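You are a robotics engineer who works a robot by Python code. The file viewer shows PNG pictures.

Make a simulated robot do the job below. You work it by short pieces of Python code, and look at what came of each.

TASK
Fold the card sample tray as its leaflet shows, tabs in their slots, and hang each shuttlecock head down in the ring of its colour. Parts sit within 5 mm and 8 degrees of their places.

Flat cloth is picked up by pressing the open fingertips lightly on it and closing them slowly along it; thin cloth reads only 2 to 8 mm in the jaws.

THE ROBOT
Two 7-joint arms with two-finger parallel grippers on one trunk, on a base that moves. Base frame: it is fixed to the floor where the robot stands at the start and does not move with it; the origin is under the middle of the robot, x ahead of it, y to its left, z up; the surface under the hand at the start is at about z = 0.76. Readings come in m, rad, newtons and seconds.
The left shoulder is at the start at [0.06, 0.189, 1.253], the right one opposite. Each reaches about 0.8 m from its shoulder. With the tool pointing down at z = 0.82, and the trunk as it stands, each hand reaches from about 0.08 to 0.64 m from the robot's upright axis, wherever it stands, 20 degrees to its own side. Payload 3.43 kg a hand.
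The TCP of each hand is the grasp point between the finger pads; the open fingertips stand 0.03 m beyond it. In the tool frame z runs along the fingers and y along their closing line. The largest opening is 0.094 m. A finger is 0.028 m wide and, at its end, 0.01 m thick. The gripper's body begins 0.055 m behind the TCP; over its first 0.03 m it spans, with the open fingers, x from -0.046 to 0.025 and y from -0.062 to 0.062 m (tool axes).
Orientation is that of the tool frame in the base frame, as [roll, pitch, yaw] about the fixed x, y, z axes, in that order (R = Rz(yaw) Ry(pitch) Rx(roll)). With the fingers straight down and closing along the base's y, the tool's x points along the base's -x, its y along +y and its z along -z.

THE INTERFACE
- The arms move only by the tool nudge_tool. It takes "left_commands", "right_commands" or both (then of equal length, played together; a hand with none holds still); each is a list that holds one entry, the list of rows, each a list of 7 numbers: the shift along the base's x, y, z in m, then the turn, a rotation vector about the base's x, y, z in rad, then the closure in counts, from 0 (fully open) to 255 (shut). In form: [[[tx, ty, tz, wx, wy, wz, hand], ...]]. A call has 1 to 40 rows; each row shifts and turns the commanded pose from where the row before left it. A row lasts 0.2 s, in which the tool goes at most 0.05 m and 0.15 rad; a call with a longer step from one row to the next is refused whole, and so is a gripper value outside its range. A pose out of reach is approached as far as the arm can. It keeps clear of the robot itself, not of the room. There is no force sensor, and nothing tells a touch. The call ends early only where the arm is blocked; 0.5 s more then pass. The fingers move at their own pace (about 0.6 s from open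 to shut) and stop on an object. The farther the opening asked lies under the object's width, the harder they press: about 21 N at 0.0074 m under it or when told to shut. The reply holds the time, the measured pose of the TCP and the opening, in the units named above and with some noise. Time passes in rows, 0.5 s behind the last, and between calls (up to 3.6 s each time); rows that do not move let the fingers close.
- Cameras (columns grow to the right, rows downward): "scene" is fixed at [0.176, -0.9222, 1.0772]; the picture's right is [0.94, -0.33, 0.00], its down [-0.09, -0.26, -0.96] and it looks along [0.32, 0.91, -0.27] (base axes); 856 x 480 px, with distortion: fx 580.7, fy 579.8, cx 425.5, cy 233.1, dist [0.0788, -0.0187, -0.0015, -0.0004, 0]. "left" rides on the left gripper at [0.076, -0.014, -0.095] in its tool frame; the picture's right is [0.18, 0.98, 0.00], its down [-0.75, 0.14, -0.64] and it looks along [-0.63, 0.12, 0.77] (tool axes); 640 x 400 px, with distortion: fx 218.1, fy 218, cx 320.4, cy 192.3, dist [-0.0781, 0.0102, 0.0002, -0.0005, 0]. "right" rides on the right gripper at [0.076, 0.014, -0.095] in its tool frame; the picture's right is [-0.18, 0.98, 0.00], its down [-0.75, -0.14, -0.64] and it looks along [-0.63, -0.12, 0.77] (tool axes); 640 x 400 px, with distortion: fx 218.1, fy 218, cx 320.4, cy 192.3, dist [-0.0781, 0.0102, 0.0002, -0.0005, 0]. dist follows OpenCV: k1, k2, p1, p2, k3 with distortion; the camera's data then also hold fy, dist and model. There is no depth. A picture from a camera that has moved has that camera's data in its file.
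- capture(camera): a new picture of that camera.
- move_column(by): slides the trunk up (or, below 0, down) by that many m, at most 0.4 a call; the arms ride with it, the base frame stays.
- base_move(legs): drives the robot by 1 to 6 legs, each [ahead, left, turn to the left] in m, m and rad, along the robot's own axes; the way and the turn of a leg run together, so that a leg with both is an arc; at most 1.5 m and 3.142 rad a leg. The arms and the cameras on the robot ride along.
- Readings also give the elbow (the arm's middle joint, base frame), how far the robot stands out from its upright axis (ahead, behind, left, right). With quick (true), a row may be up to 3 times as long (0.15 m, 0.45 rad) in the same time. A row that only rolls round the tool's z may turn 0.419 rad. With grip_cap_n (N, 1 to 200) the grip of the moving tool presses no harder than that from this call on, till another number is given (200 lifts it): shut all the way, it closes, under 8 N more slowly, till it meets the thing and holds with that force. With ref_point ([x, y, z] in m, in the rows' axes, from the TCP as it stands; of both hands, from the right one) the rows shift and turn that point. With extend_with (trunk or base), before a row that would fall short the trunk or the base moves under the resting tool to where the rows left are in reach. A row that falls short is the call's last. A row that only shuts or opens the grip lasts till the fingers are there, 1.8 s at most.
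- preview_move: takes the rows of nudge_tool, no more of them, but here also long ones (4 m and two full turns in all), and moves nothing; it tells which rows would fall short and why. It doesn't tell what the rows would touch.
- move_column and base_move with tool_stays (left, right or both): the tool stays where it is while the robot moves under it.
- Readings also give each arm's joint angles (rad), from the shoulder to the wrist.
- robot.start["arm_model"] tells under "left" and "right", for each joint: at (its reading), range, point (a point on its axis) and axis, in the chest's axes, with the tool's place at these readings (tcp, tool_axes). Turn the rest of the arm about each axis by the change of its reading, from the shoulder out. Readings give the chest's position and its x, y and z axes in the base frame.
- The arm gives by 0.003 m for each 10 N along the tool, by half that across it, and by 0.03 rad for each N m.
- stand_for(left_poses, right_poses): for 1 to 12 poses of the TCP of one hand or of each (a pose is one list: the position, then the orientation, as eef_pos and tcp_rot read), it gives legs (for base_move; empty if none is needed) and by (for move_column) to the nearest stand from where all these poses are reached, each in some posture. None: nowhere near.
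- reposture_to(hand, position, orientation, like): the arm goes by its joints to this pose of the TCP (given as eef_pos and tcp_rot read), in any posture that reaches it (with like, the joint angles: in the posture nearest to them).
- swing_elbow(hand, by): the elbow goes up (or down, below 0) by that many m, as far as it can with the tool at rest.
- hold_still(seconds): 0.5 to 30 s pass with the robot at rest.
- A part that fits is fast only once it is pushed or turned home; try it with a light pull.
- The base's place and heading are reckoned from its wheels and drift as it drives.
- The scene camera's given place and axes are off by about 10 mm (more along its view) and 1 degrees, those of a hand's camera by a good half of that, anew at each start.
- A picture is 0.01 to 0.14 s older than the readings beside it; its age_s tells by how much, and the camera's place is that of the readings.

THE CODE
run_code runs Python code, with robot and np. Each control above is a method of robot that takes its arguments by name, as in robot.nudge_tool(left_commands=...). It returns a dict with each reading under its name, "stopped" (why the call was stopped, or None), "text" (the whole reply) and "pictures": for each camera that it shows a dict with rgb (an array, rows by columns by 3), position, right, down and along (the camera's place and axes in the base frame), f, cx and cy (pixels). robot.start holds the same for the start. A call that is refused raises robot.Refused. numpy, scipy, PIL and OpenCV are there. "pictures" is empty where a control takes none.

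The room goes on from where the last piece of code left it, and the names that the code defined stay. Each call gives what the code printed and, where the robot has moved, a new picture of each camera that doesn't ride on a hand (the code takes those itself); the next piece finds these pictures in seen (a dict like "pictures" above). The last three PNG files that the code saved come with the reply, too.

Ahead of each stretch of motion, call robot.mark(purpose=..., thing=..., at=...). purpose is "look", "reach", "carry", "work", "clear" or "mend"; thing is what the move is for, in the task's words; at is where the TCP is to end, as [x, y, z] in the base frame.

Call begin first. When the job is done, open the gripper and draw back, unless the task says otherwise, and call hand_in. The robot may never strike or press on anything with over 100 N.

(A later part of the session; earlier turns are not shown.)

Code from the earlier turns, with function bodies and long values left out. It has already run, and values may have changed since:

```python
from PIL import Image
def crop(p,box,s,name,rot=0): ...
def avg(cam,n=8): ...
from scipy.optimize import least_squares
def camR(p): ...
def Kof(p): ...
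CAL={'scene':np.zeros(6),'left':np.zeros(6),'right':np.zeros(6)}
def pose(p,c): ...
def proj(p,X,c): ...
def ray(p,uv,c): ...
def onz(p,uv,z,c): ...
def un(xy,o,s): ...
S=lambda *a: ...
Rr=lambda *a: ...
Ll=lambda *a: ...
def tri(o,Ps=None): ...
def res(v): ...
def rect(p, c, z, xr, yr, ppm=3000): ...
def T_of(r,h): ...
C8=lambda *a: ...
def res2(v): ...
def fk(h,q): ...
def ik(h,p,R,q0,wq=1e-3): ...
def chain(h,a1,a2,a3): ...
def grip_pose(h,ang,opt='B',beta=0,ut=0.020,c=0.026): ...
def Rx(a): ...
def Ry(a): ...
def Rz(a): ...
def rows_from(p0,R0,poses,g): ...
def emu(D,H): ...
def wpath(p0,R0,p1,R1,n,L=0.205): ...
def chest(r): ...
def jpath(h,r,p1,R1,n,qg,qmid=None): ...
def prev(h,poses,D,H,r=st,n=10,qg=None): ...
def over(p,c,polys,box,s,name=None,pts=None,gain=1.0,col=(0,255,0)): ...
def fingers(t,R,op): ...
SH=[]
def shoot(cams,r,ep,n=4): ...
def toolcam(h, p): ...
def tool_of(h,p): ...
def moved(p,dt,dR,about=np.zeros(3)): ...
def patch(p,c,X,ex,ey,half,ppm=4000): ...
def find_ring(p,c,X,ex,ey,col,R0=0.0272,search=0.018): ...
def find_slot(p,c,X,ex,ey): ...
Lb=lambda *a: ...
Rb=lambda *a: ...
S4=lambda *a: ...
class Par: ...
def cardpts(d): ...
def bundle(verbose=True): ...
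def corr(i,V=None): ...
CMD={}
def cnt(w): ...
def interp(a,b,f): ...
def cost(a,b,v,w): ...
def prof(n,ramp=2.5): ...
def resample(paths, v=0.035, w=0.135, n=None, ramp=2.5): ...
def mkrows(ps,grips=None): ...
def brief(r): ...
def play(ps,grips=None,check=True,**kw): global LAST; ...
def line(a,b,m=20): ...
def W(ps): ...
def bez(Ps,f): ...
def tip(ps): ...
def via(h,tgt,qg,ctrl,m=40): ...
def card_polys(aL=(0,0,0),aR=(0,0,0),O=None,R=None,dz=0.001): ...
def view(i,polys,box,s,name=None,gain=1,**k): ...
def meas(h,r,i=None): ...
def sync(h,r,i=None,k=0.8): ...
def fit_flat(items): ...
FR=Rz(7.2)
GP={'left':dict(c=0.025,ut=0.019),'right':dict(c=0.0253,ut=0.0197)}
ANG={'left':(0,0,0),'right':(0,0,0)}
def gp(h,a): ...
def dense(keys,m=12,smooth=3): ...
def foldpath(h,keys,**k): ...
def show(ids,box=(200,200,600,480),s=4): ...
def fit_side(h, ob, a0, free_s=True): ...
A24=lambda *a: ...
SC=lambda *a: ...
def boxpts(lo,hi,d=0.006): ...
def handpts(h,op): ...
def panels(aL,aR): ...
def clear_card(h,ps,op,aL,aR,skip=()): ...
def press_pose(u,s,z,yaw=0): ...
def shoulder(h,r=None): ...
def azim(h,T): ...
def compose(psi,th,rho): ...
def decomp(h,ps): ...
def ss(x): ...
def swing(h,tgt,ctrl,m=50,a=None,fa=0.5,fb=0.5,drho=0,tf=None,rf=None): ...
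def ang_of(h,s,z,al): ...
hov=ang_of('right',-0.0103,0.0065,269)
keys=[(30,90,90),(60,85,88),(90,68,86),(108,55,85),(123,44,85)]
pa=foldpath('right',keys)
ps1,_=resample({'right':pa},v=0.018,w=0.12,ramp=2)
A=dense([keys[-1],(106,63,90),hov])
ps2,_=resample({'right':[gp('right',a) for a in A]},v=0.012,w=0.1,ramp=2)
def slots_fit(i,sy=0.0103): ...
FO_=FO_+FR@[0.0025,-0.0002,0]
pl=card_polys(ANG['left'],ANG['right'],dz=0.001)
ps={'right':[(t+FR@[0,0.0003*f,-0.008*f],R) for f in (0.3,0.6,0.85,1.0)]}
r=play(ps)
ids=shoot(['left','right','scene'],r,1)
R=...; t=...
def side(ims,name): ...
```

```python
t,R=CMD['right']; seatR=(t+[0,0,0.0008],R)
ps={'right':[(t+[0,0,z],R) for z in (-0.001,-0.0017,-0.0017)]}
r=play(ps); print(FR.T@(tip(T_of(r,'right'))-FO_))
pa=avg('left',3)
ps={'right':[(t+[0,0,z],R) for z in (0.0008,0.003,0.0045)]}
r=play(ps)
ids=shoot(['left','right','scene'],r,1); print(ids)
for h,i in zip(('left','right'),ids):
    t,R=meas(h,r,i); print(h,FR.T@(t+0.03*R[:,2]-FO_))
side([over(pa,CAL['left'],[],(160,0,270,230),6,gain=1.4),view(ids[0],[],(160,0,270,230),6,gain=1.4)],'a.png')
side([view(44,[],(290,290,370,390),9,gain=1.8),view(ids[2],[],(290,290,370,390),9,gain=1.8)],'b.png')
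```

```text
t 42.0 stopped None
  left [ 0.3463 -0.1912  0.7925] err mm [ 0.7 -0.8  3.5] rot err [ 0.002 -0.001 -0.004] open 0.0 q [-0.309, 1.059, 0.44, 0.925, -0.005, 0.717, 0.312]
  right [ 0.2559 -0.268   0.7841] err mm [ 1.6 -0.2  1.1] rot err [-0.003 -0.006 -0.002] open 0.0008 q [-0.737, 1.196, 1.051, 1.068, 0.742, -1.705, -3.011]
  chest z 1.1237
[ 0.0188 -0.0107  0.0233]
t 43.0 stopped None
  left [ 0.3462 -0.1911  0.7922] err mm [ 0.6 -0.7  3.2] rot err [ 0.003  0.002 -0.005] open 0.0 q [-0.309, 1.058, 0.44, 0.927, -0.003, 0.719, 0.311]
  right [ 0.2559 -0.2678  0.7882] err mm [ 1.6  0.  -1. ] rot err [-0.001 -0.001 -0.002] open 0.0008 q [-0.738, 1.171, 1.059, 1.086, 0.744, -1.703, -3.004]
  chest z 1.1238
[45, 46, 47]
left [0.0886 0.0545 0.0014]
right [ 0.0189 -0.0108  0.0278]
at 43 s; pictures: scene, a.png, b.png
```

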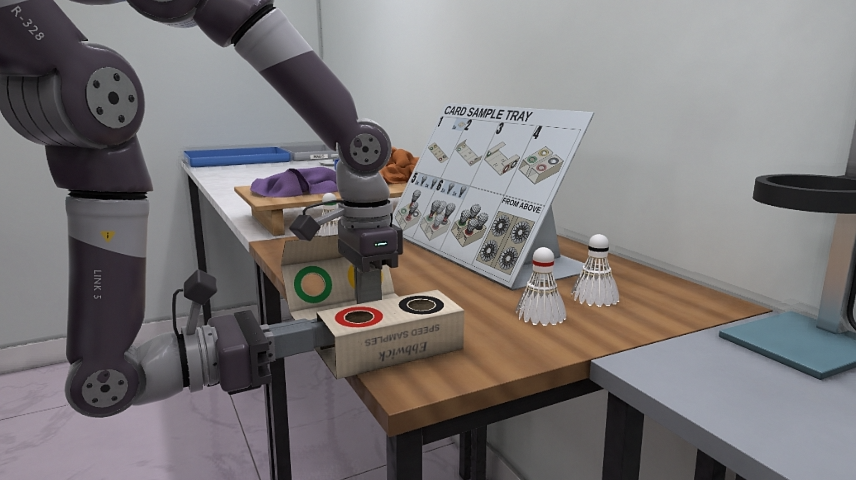

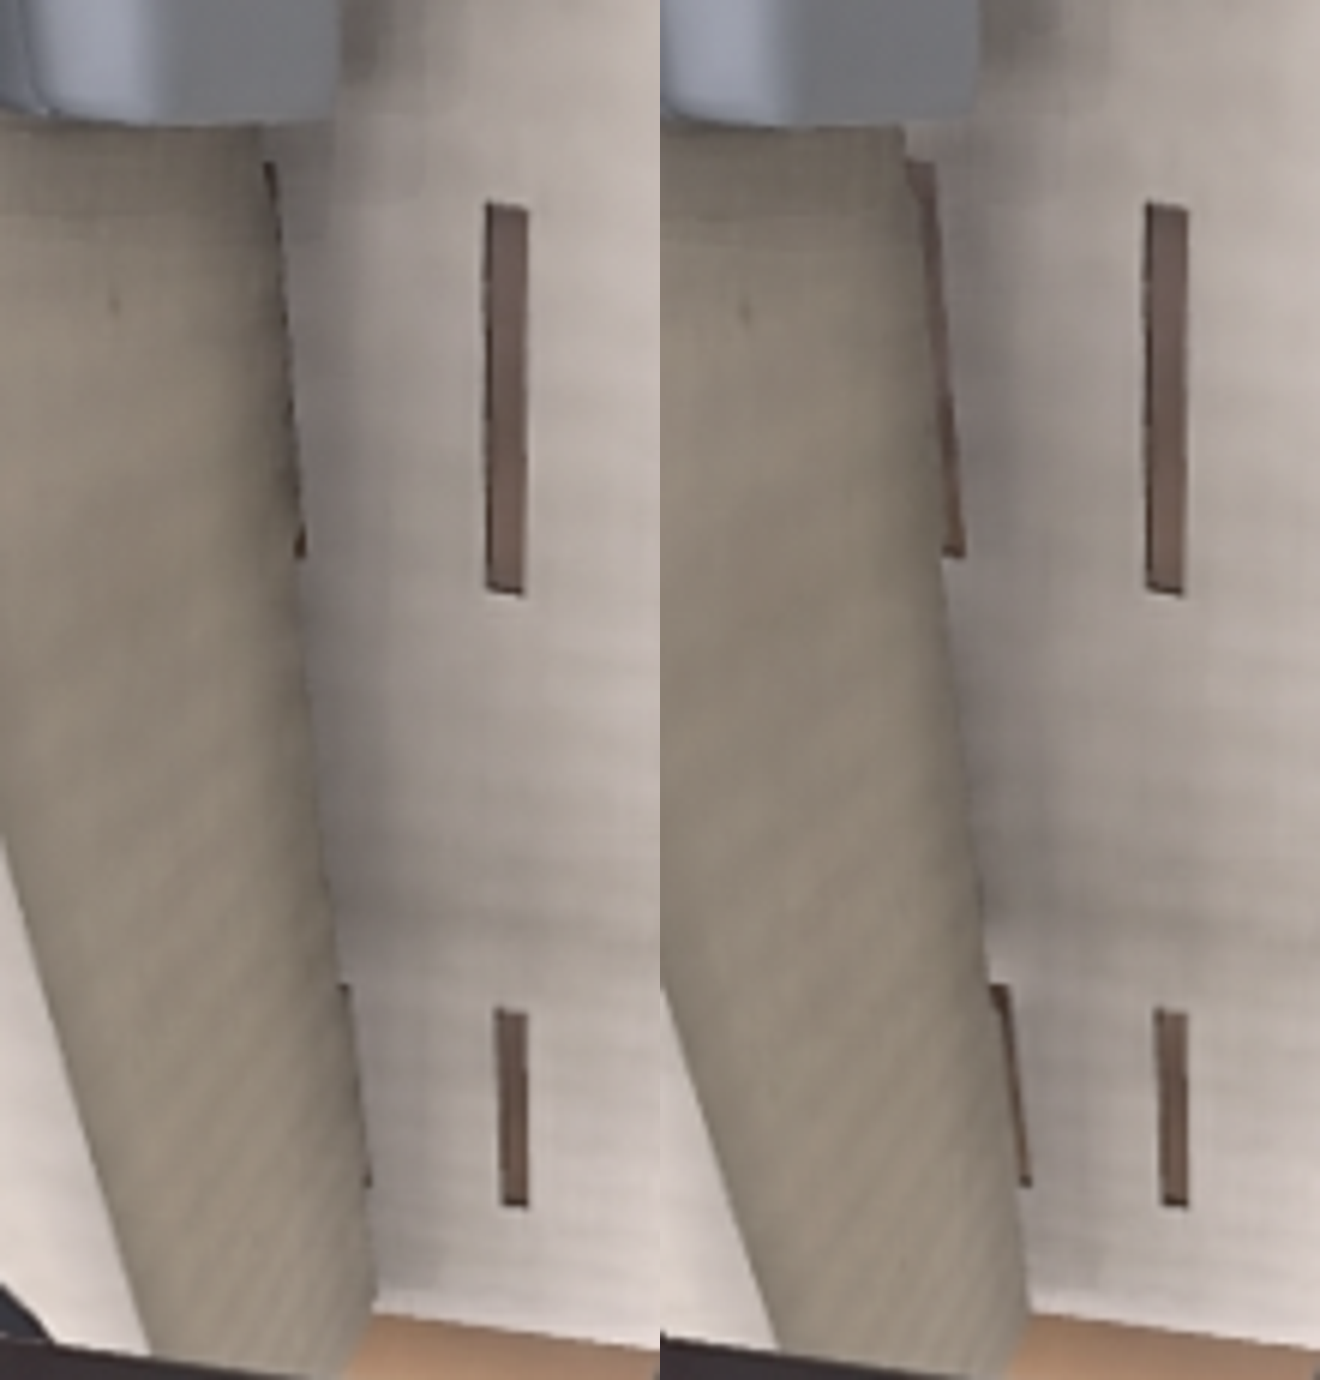

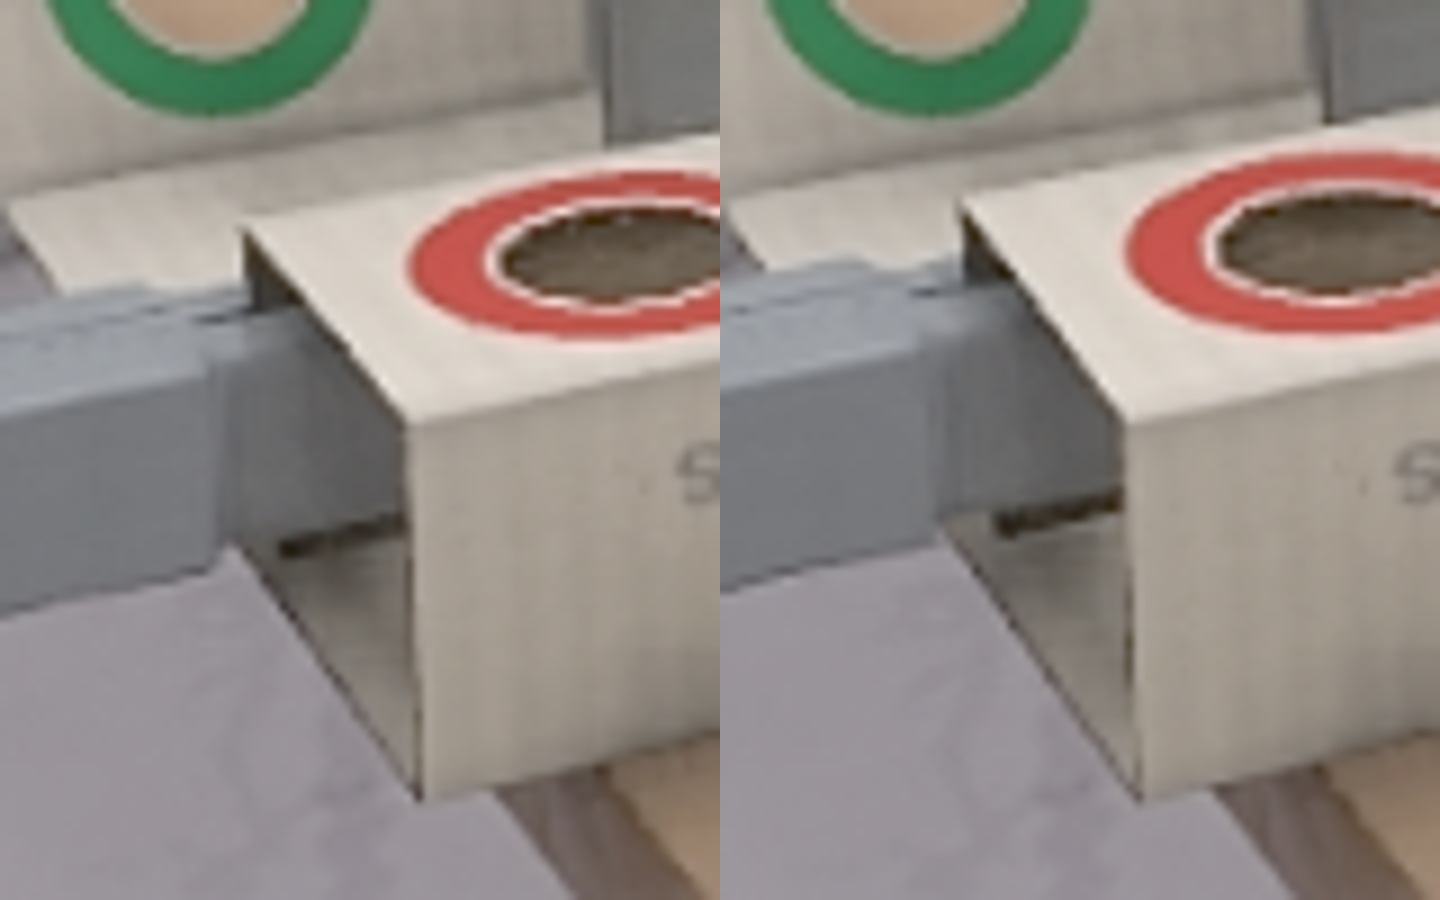

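```python
t,R=seatR
robot.mark(purpose='work',thing='card sample tray, right tabs into their slots',at=t.tolist())
zs=(0.007,0.010,0.008,0.004,0.001,-0.0015,-0.0035,-0.0035,-0.0035)
r=play({'right':[(t+[0,0,z],R) for z in zs]}); print(FR.T@(tip(T_of(r,'right'))-FO_))
pa=avg('left',3)
side([over(pa,CAL['left'],[],(160,0,270,230),6,gain=1.4),view(42,[],(160,0,270,230),6,gain=1.4)],'a.png')
```

```text
t 44.8 stopped None
  left [ 0.3448 -0.1914  0.7934] err mm [-0.8 -1.   4.4] rot err [ 0.004 -0.001 -0.004] open 0.0 q [-0.309, 1.059, 0.44, 0.923, -0.005, 0.717, 0.312]
  right [ 0.2556 -0.2669  0.7832] err mm [1.3 0.9 1.2] rot err [ 0.002 -0.007 -0.001] open 0.0008 q [-0.74, 1.199, 1.047, 1.066, 0.747, -1.703, -3.009]
  chest z 1.1238
[ 0.0186 -0.0095  0.0224]
at 45 s; pictures: scene, a.png
```

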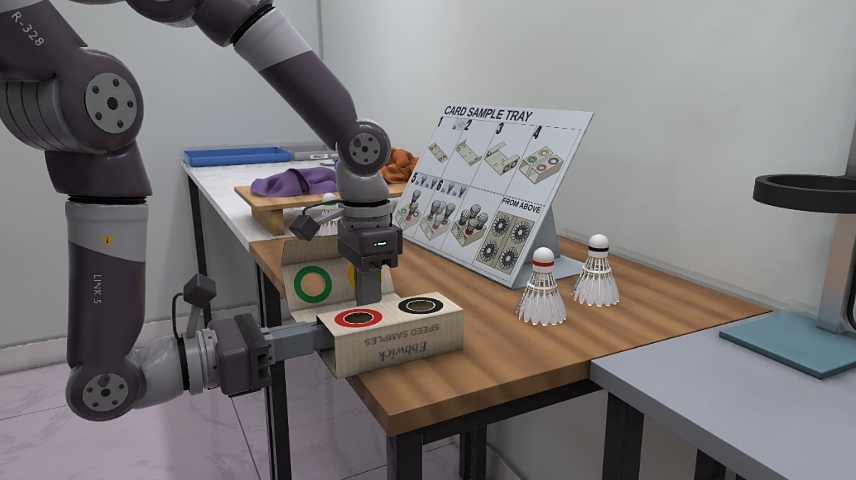

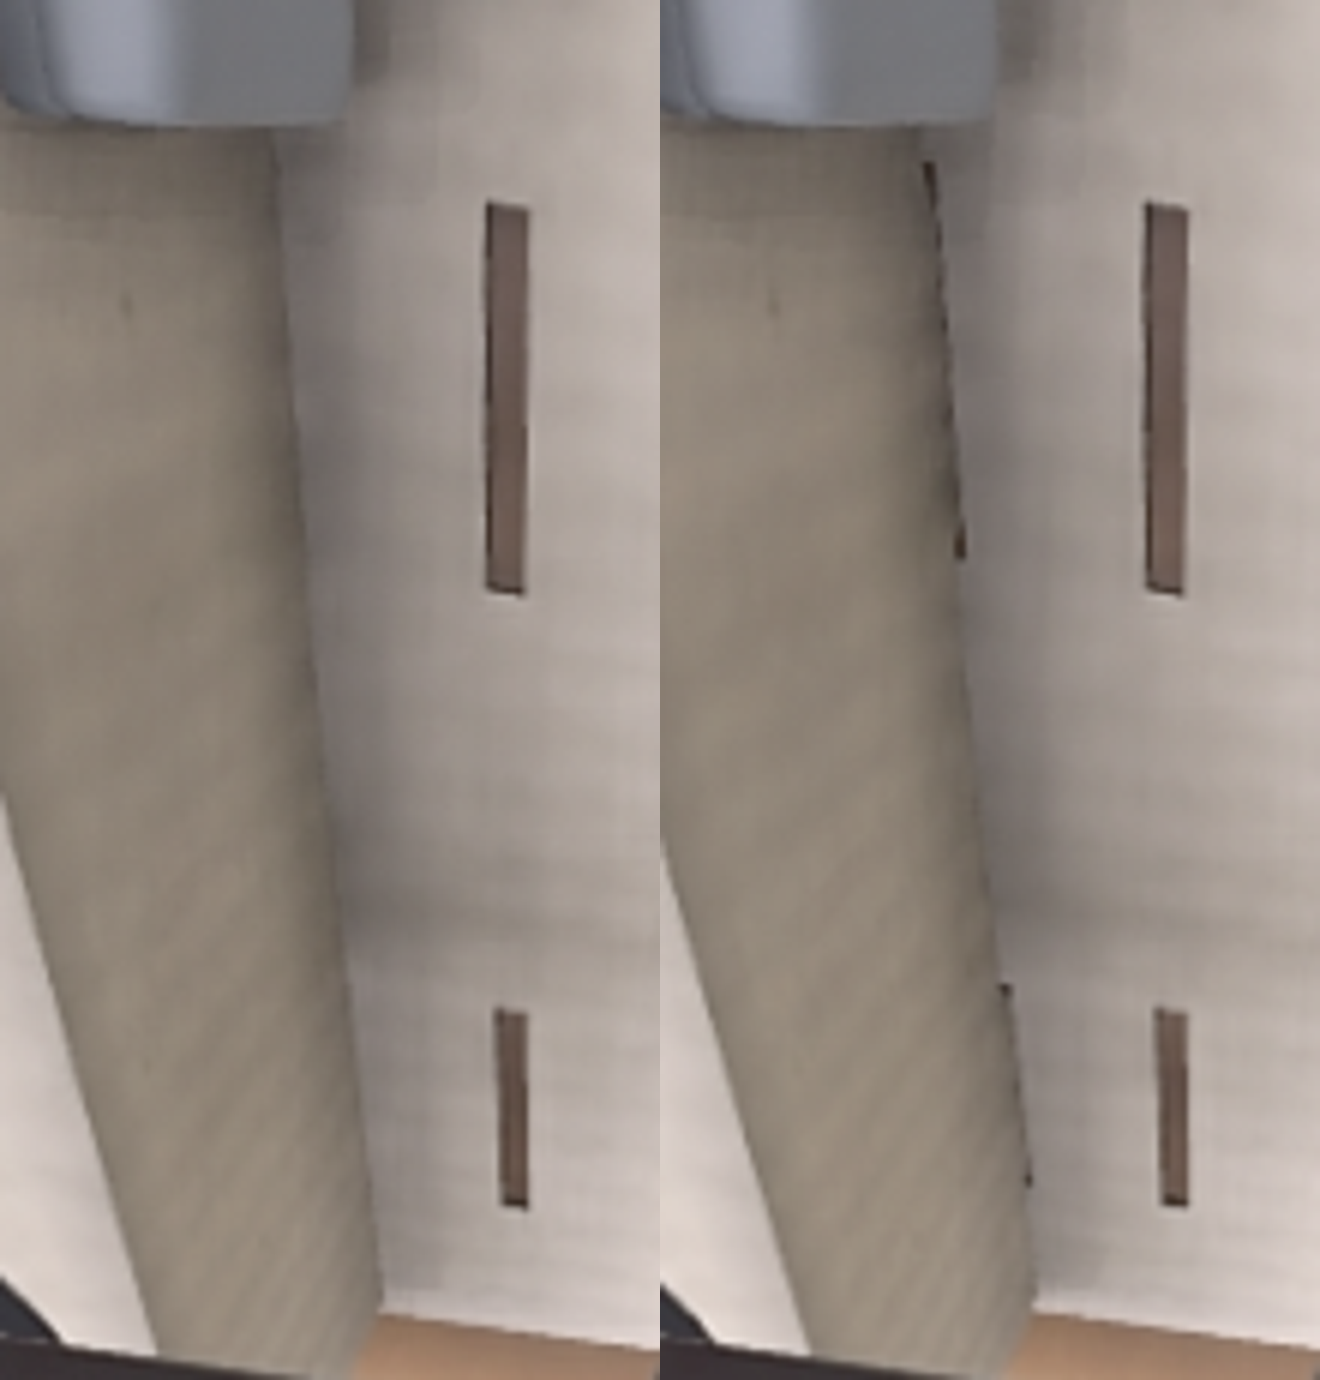

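```python
t,R=seatR
r=play({'right':[(t+[0,0,-0.0015],R)]*2},{'right':[255,cnt(0.010)]}); print(FR.T@(tip(T_of(r,'right'))-FO_))
ids=shoot(['left','right','scene'],r,1); print(ids)
side([over(pa,CAL['left'],[],(60,0,270,260),3.6,gain=1.4),view(ids[0],[],(60,0,270,260),3.6,gain=1.4)],'a.png')
side([view(44,[],(290,290,370,390),9,gain=1.8),view(ids[2],[],(290,290,370,390),9,gain=1.8)],'b.png')
side([view(43,[],(260,50,460,250),4,gain=1.4),view(ids[1],[],(260,50,460,250),4,gain=1.4)],'c.png')
```

```text
t 45.5 stopped None
  left [ 0.3449 -0.1914  0.7931] err mm [-0.7 -1.   4.1] rot err [ 0.003  0.002 -0.004] open 0.0 q [-0.309, 1.058, 0.44, 0.925, -0.003, 0.719, 0.312]
  right [ 0.2556 -0.267   0.783 ] err mm [ 1.3  0.8 -1. ] rot err [-0.004 -0.004 -0.001] open 0.0098 q [-0.744, 1.199, 1.049, 1.068, 0.749, -1.705, -3.007]
  chest z 1.124
[ 0.0186 -0.0096  0.0221]
[48, 49, 50]
at 46 s; pictures: scene, a.png, b.png, c.png
```

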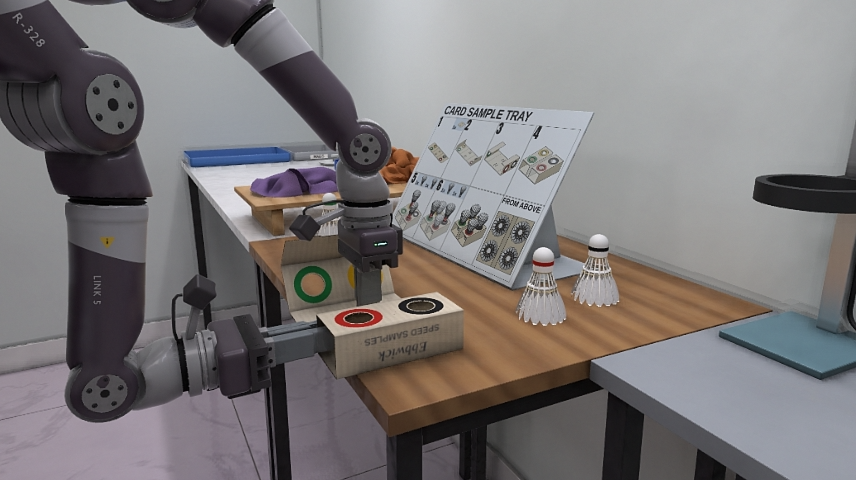

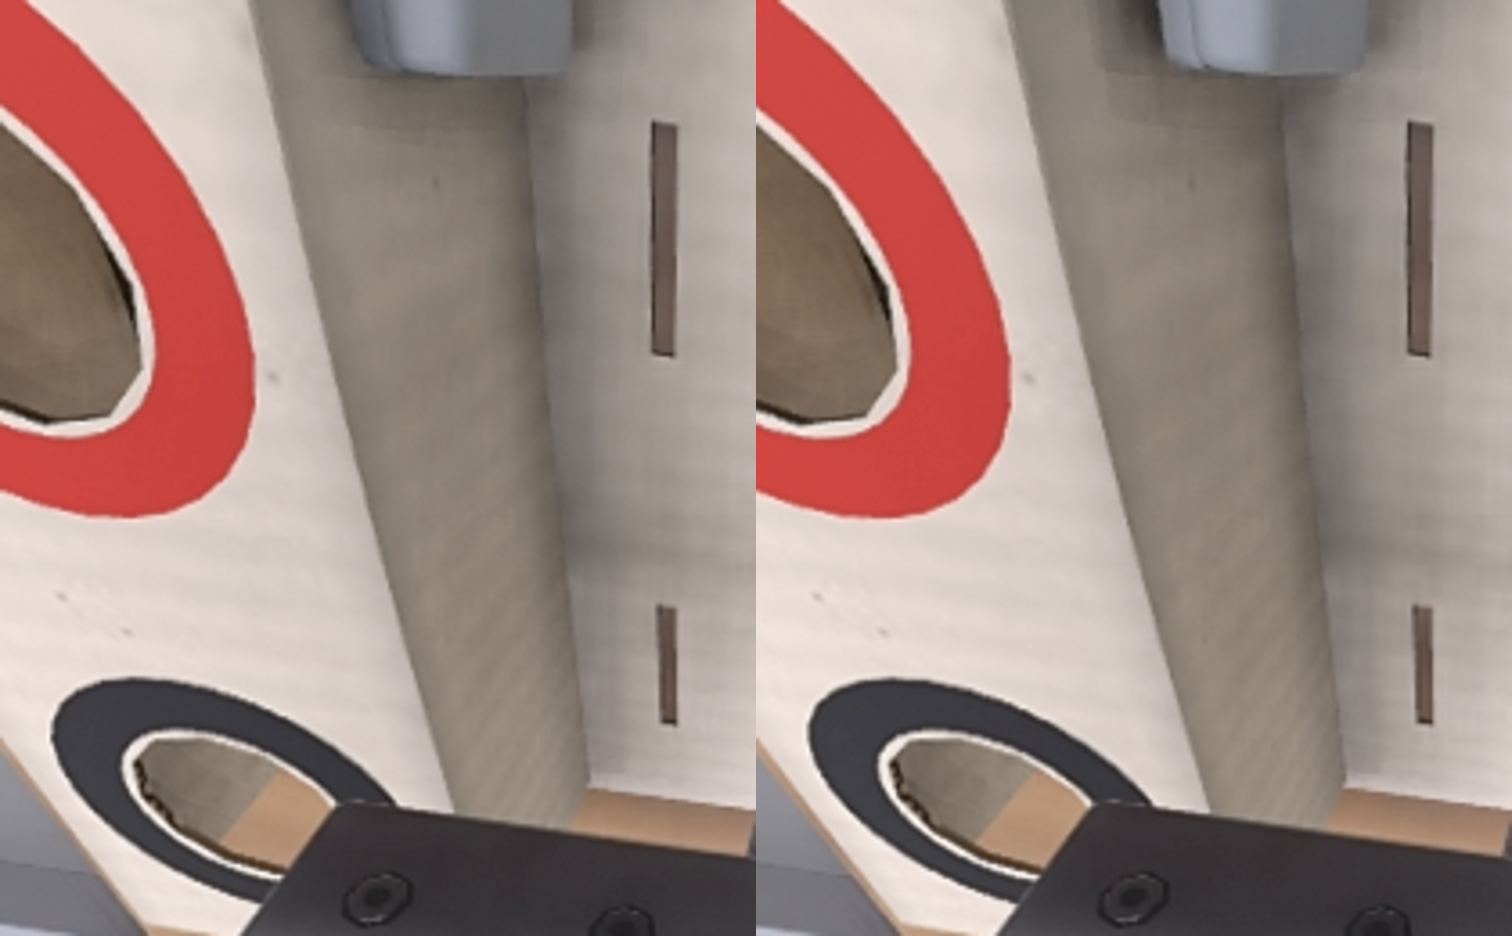

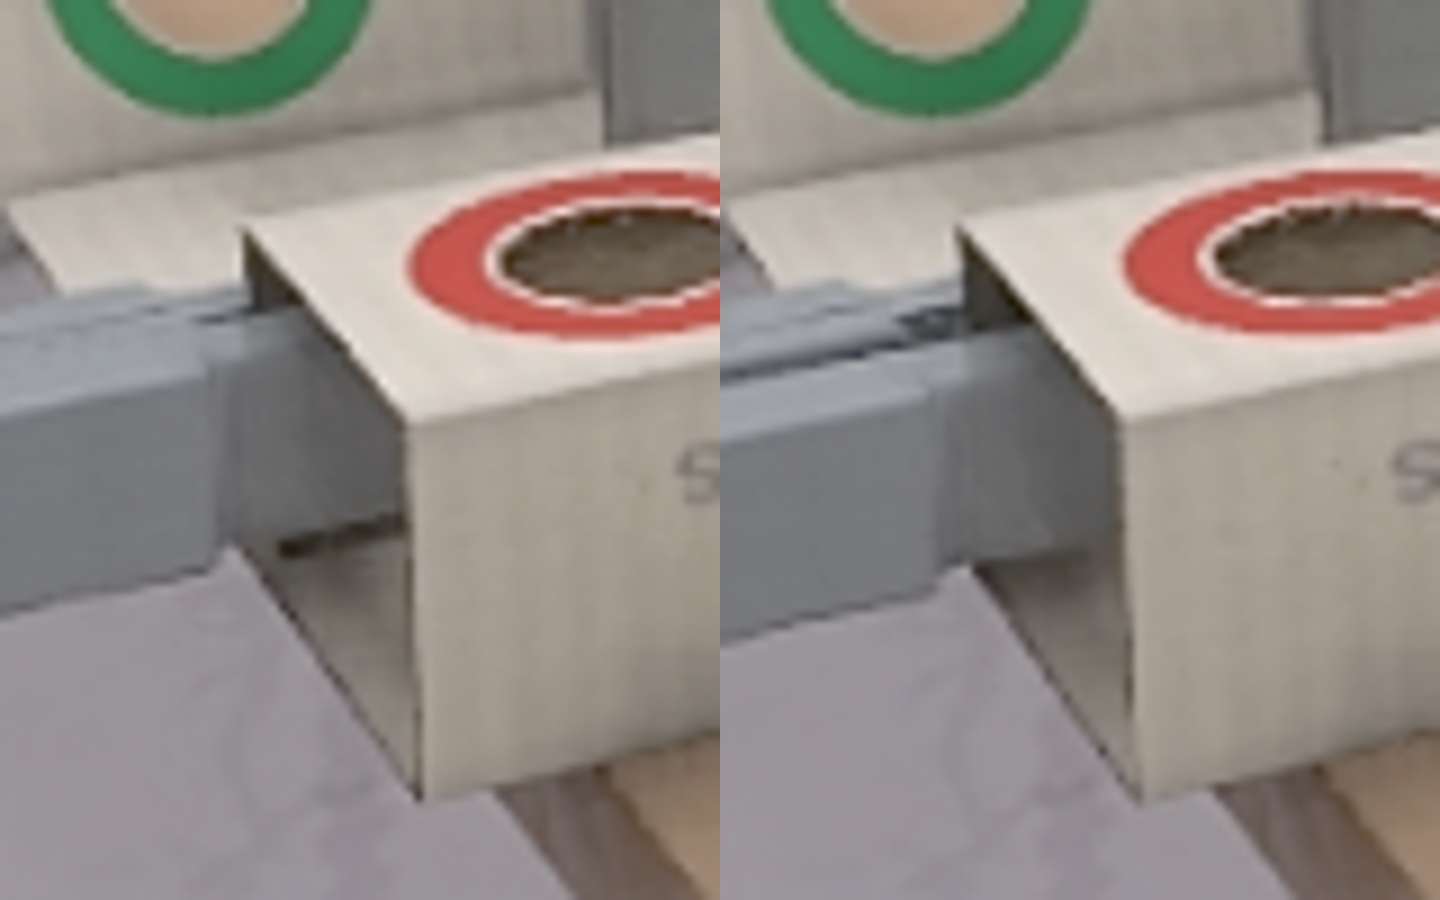

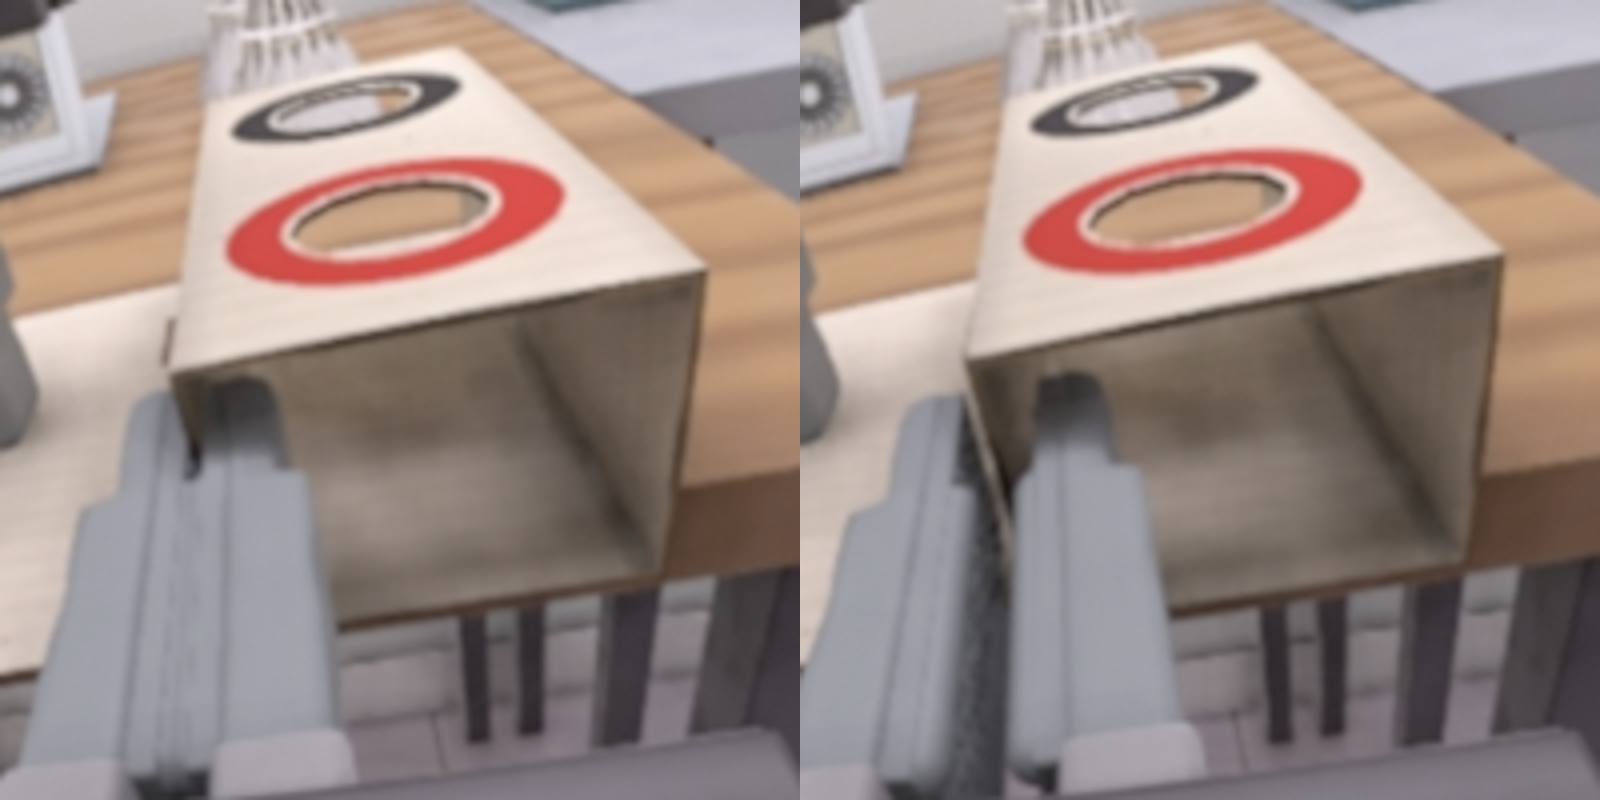

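```python
ANG['right']=(90,90,90)
print(slots_fit(48))
x=fit_side('left',[(50,'e',0.0035,SC(341,166)),(49,'e',0.0035,A24(75,312)),(49,'c3',0,A24(155,463)),(49,'c2',0,A24(377,574))][:1]+[(40,'e',0.0035,A24(75,312)),(40,'c3',0,A24(155,463)),(40,'c2',0,A24(377,574)),(40,'c3',0.16,A24(422,266)),(40,'e',0.1565,A24(408,170))],(0,60,60))
ANG['left']=(0.3,59,59.3)
sync('right',r,49,0.7)
CMD['left']=(CMD['left'][0]+[0,0,0.001],CMD['left'][1])
GP['left']=dict(c=0.025,ut=0.020)
preL=W(grip_pose('left',ANG['left'],c=0.025,ut=-0.014))
ppR=press_pose(0.08,-0.035,0.056)
L_=lambda *a:FO_+FR@np.array(a)
pl=swing('left',preL,[L_(0.09,0.055,0.07),L_(-0.01,0.06,0.10),L_(-0.045,0.13,0.09)],fa=0.3,fb=0.45,m=60)
t,R=CMD['right']; back=(t+FR@[-0.034,0,0.002],R)
psi,th,rho=decomp('right',back); print(psi,th,rho)
pr=line(CMD['right'],back,9)+swing('right',ppR,[L_(-0.04,-0.03,0.04),L_(-0.02,-0.06,0.12),L_(0.08,-0.035,0.12)],a=back,fa=0.55,m=52,drho=0 if rho<0 else 360,rf=lambda f:min(1,f*1.1))[1:]
ps,fr=resample({'left':pl,'right':pr},v=0.03); 
opl=[0.036*ss((f-0.5)/0.4) for f in fr]; opr=[0.010*(1-ss((f-0.25)/0.3)) for f in fr]
from scipy.spatial import cKDTree
def hh(a,b,oa,ob):
    A=np.vstack(handpts('left',oa))@a[1].T+a[0]; B=np.vstack(handpts('right',ob))@b[1].T+b[0]; return round(cKDTree(A).query(B)[0].min(),3)
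for a,b,oa,ob in zip(ps['left'],ps['right'],opl,opr): print((FR.T@(tip(a)-FO_)).round(3),(FR.T@(tip(b)-FO_)).round(3),*clear_card('left',a,oa,ANG['left'],ANG['right']),*clear_card('right',b,ob,ANG['left'],ANG['right']),hh(a,b,oa,ob))
print(robot.preview_move(**mkrows(ps))['text'])
```

```text
[[-0.0021 -0.0024  0.    ]
 [-0.0052 -0.0022  0.    ]]
[ 1.3173 56.7384 60.5735 -0.0003  0.0009] [ 0.8 -1.2  0.5 -0.6 -0.7  1.6  0.1  0.6  0.  -0.  -0.1 -0.4 -0.3  0.9]
swing left [-10.6   0.  -17.8   7.2  90.   28.6]
7.131278725910764 90.15676154926871 -179.07851500297352
swing right [   7.1   90.2 -179.1   22.9    0.    15.7]
[0.087 0.055 0.006] [ 0.012 -0.01   0.023] 0.004 floor 0.0034 rightflap 0.069
[0.085 0.055 0.02 ] [-0.001 -0.01   0.024] 0.0166 floor 0.0036 rightflap 0.077
[0.078 0.056 0.034] [-0.017 -0.011  0.025] 0.0245 leftflap 0.0158 rightflap 0.082
[0.075 0.057 0.04 ] [-0.019 -0.013  0.028] 0.0238 leftflap 0.0175 rightflap 0.069
[0.07  0.058 0.046] [-0.021 -0.016  0.031] 0.0234 leftflap 0.0187 rightflap 0.058
[0.065 0.059 0.051] [-0.023 -0.019  0.035] 0.0233 leftflap 0.0194 rightdeck 0.053
[0.06  0.06  0.056] [-0.024 -0.022  0.039] 0.0234 leftflap 0.02 rightdeck 0.055
[0.055 0.062 0.06 ] [-0.024 -0.024  0.044] 0.0236 leftflap 0.0202 rightdeck 0.055
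[0.049 0.064 0.064] [-0.024 -0.027  0.049] 0.0238 leftflap 0.02 rightdeck 0.054
[0.043 0.066 0.068] [-0.022 -0.03   0.054] 0.0246 leftflap 0.0198 rightdeck 0.059
[0.037 0.068 0.072] [-0.021 -0.032  0.06 ] 0.0275 leftflap 0.0195 rightdeck 0.061
[0.031 0.071 0.075] [-0.018 -0.034  0.065] 0.032 leftflap 0.0192 rightdeck 0.058
[0.025 0.074 0.078] [-0.015 -0.036  0.071] 0.0358 leftflap 0.0197 rightdeck 0.06
[0.019 0.078 0.08 ] [-0.011 -0.038  0.076] 0.0341 leftflap 0.0209 rightdeck 0.061
[0.013 0.081 0.082] [-0.006 -0.039  0.081] 0.0327 leftflap 0.0229 rightdeck 0.06
[0.007 0.085 0.084] [-0.001 -0.04   0.085] 0.0309 leftflap 0.0254 rightdeck 0.065
[0.002 0.089 0.085] [ 0.004 -0.041  0.089] 0.0285 leftflap 0.0281 rightdeck 0.07
[-0.003  0.093  0.086] [ 0.01  -0.042  0.092] 0.0263 leftflap 0.0309 rightdeck 0.07
[-0.007  0.097  0.087] [ 0.016 -0.042  0.094] 0.025 leftflap 0.0333 rightdeck 0.076
[-0.01   0.101  0.088] [ 0.022 -0.042  0.096] 0.0242 leftflap 0.0354 rightdeck 0.086
[-0.014  0.105  0.088] [ 0.028 -0.042  0.098] 0.0199 leftflap 0.037 rightdeck 0.093
[-0.017  0.11   0.088] [ 0.034 -0.042  0.098] 0.0154 leftflap 0.0382 rightdeck 0.104
[-0.019  0.114  0.088] [ 0.04  -0.041  0.098] 0.0118 leftflap 0.0389 rightdeck 0.114
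[-0.021  0.118  0.088] [ 0.046 -0.041  0.097] 0.0108 leftflap 0.039 rightdeck 0.122
[-0.023  0.123  0.087] [ 0.052 -0.04   0.096] 0.0125 leftflap 0.0384 rightdeck 0.129
[-0.023  0.127  0.087] [ 0.058 -0.039  0.094] 0.0152 leftflap 0.0371 rightdeck 0.133
[-0.024  0.131  0.086] [ 0.063 -0.038  0.09 ] 0.0172 leftflap 0.0351 rightdeck 0.134
[-0.024  0.135  0.085] [ 0.068 -0.038  0.087] 0.019 leftflap 0.0321 rightdeck 0.135
[-0.023  0.139  0.084] [ 0.072 -0.037  0.082] 0.0205 leftflap 0.0278 rightdeck 0.134
[-0.021  0.143  0.083] [ 0.076 -0.036  0.075] 0.0217 leftflap 0.0218 rightdeck 0.13
[-0.017  0.148  0.081] [ 0.08  -0.035  0.063] 0.0221 leftflap 0.0109 rightdeck 0.137
[-0.014  0.15   0.081] [ 0.08  -0.035  0.056] 0.0218 leftflap 0.005 rightdeck 0.139
every row is in reach
at 46 s; pictures: scene
```

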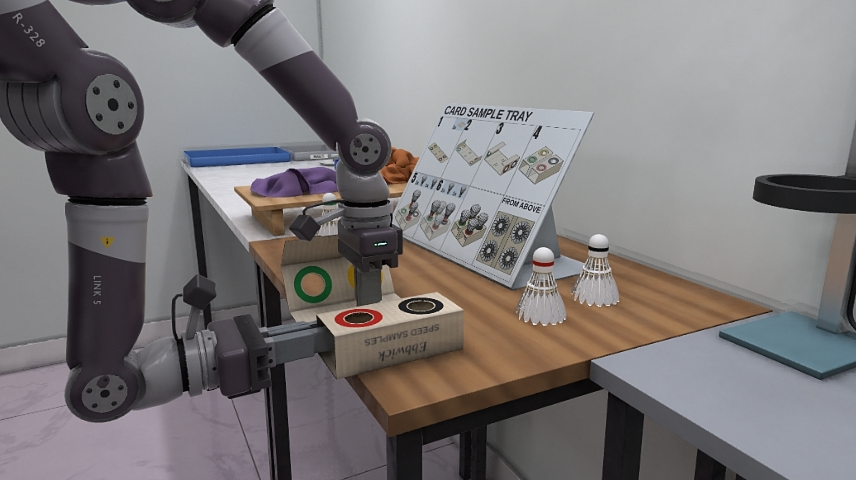

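```python
pl=swing('left',preL,[L_(0.09,0.055,0.07),L_(-0.02,0.06,0.10),L_(-0.05,0.125,0.09)],fa=0.3,fb=0.45,m=60)
ps,fr=resample({'left':pl,'right':pr},v=0.022,w=0.145)
opl=[0.036*ss((f-0.55)/0.4) for f in fr]; opr=[0.010*(1-ss((f-0.25)/0.3)) for f in fr]
print(len(fr),min(clear_card('left',a,o,ANG['left'],ANG['right'],['floor']) for a,o in zip(ps['left'],opl)),min(hh(*z) for z in zip(ps['left'],ps['right'],opl,opr)))
ex=[press_pose(0.08,-0.035,z) for z in (0.052,0.049,0.048)]
ps['right']+=ex; ps['left']+=[preL]*3
robot.mark(purpose='reach',thing='card sample tray, left end flap (right hand steadies the folded tube)',at=preL[0].tolist())
r=play(ps,{'left':[cnt(o) for o in opl+[0.036]*3],'right':[cnt(o) for o in opr+[0]*3]})
ids=shoot(['left','right','scene'],r,1); print(ids)
for h,i in zip(('left','right'),ids):
    t,R=meas(h,r,i); print(h,FR.T@(t+0.03*R[:,2]-FO_))
show(ids)
```

```text
swing left [-10.6   0.  -17.8   7.2  90.   28.6]
30 (np.float64(0.0122), 'leftwall') 0.052
t 53.2 stopped None
  left [ 0.203  -0.1132  0.8402] err mm [-0.2 -0.7 -1.4] rot err [ 0.007 -0.     0.   ] open 0.0353 q [-0.391, 0.792, 1.492, 1.19, 0.415, -1.88, -0.372]
  right [ 0.3485 -0.2811  0.842 ] err mm [-1.  -0.3  3. ] rot err [-0.    -0.001  0.001] open 0.0002 q [-0.279, 0.929, 0.377, 1.129, 0.0, 0.707, 0.274]
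  chest z 1.1266
[51, 52, 53]
left [-0.0137  0.1498  0.08  ]
right [ 0.0792 -0.0356  0.0504]
at 53 s; pictures: scene, a.png, b.png, c.png
```

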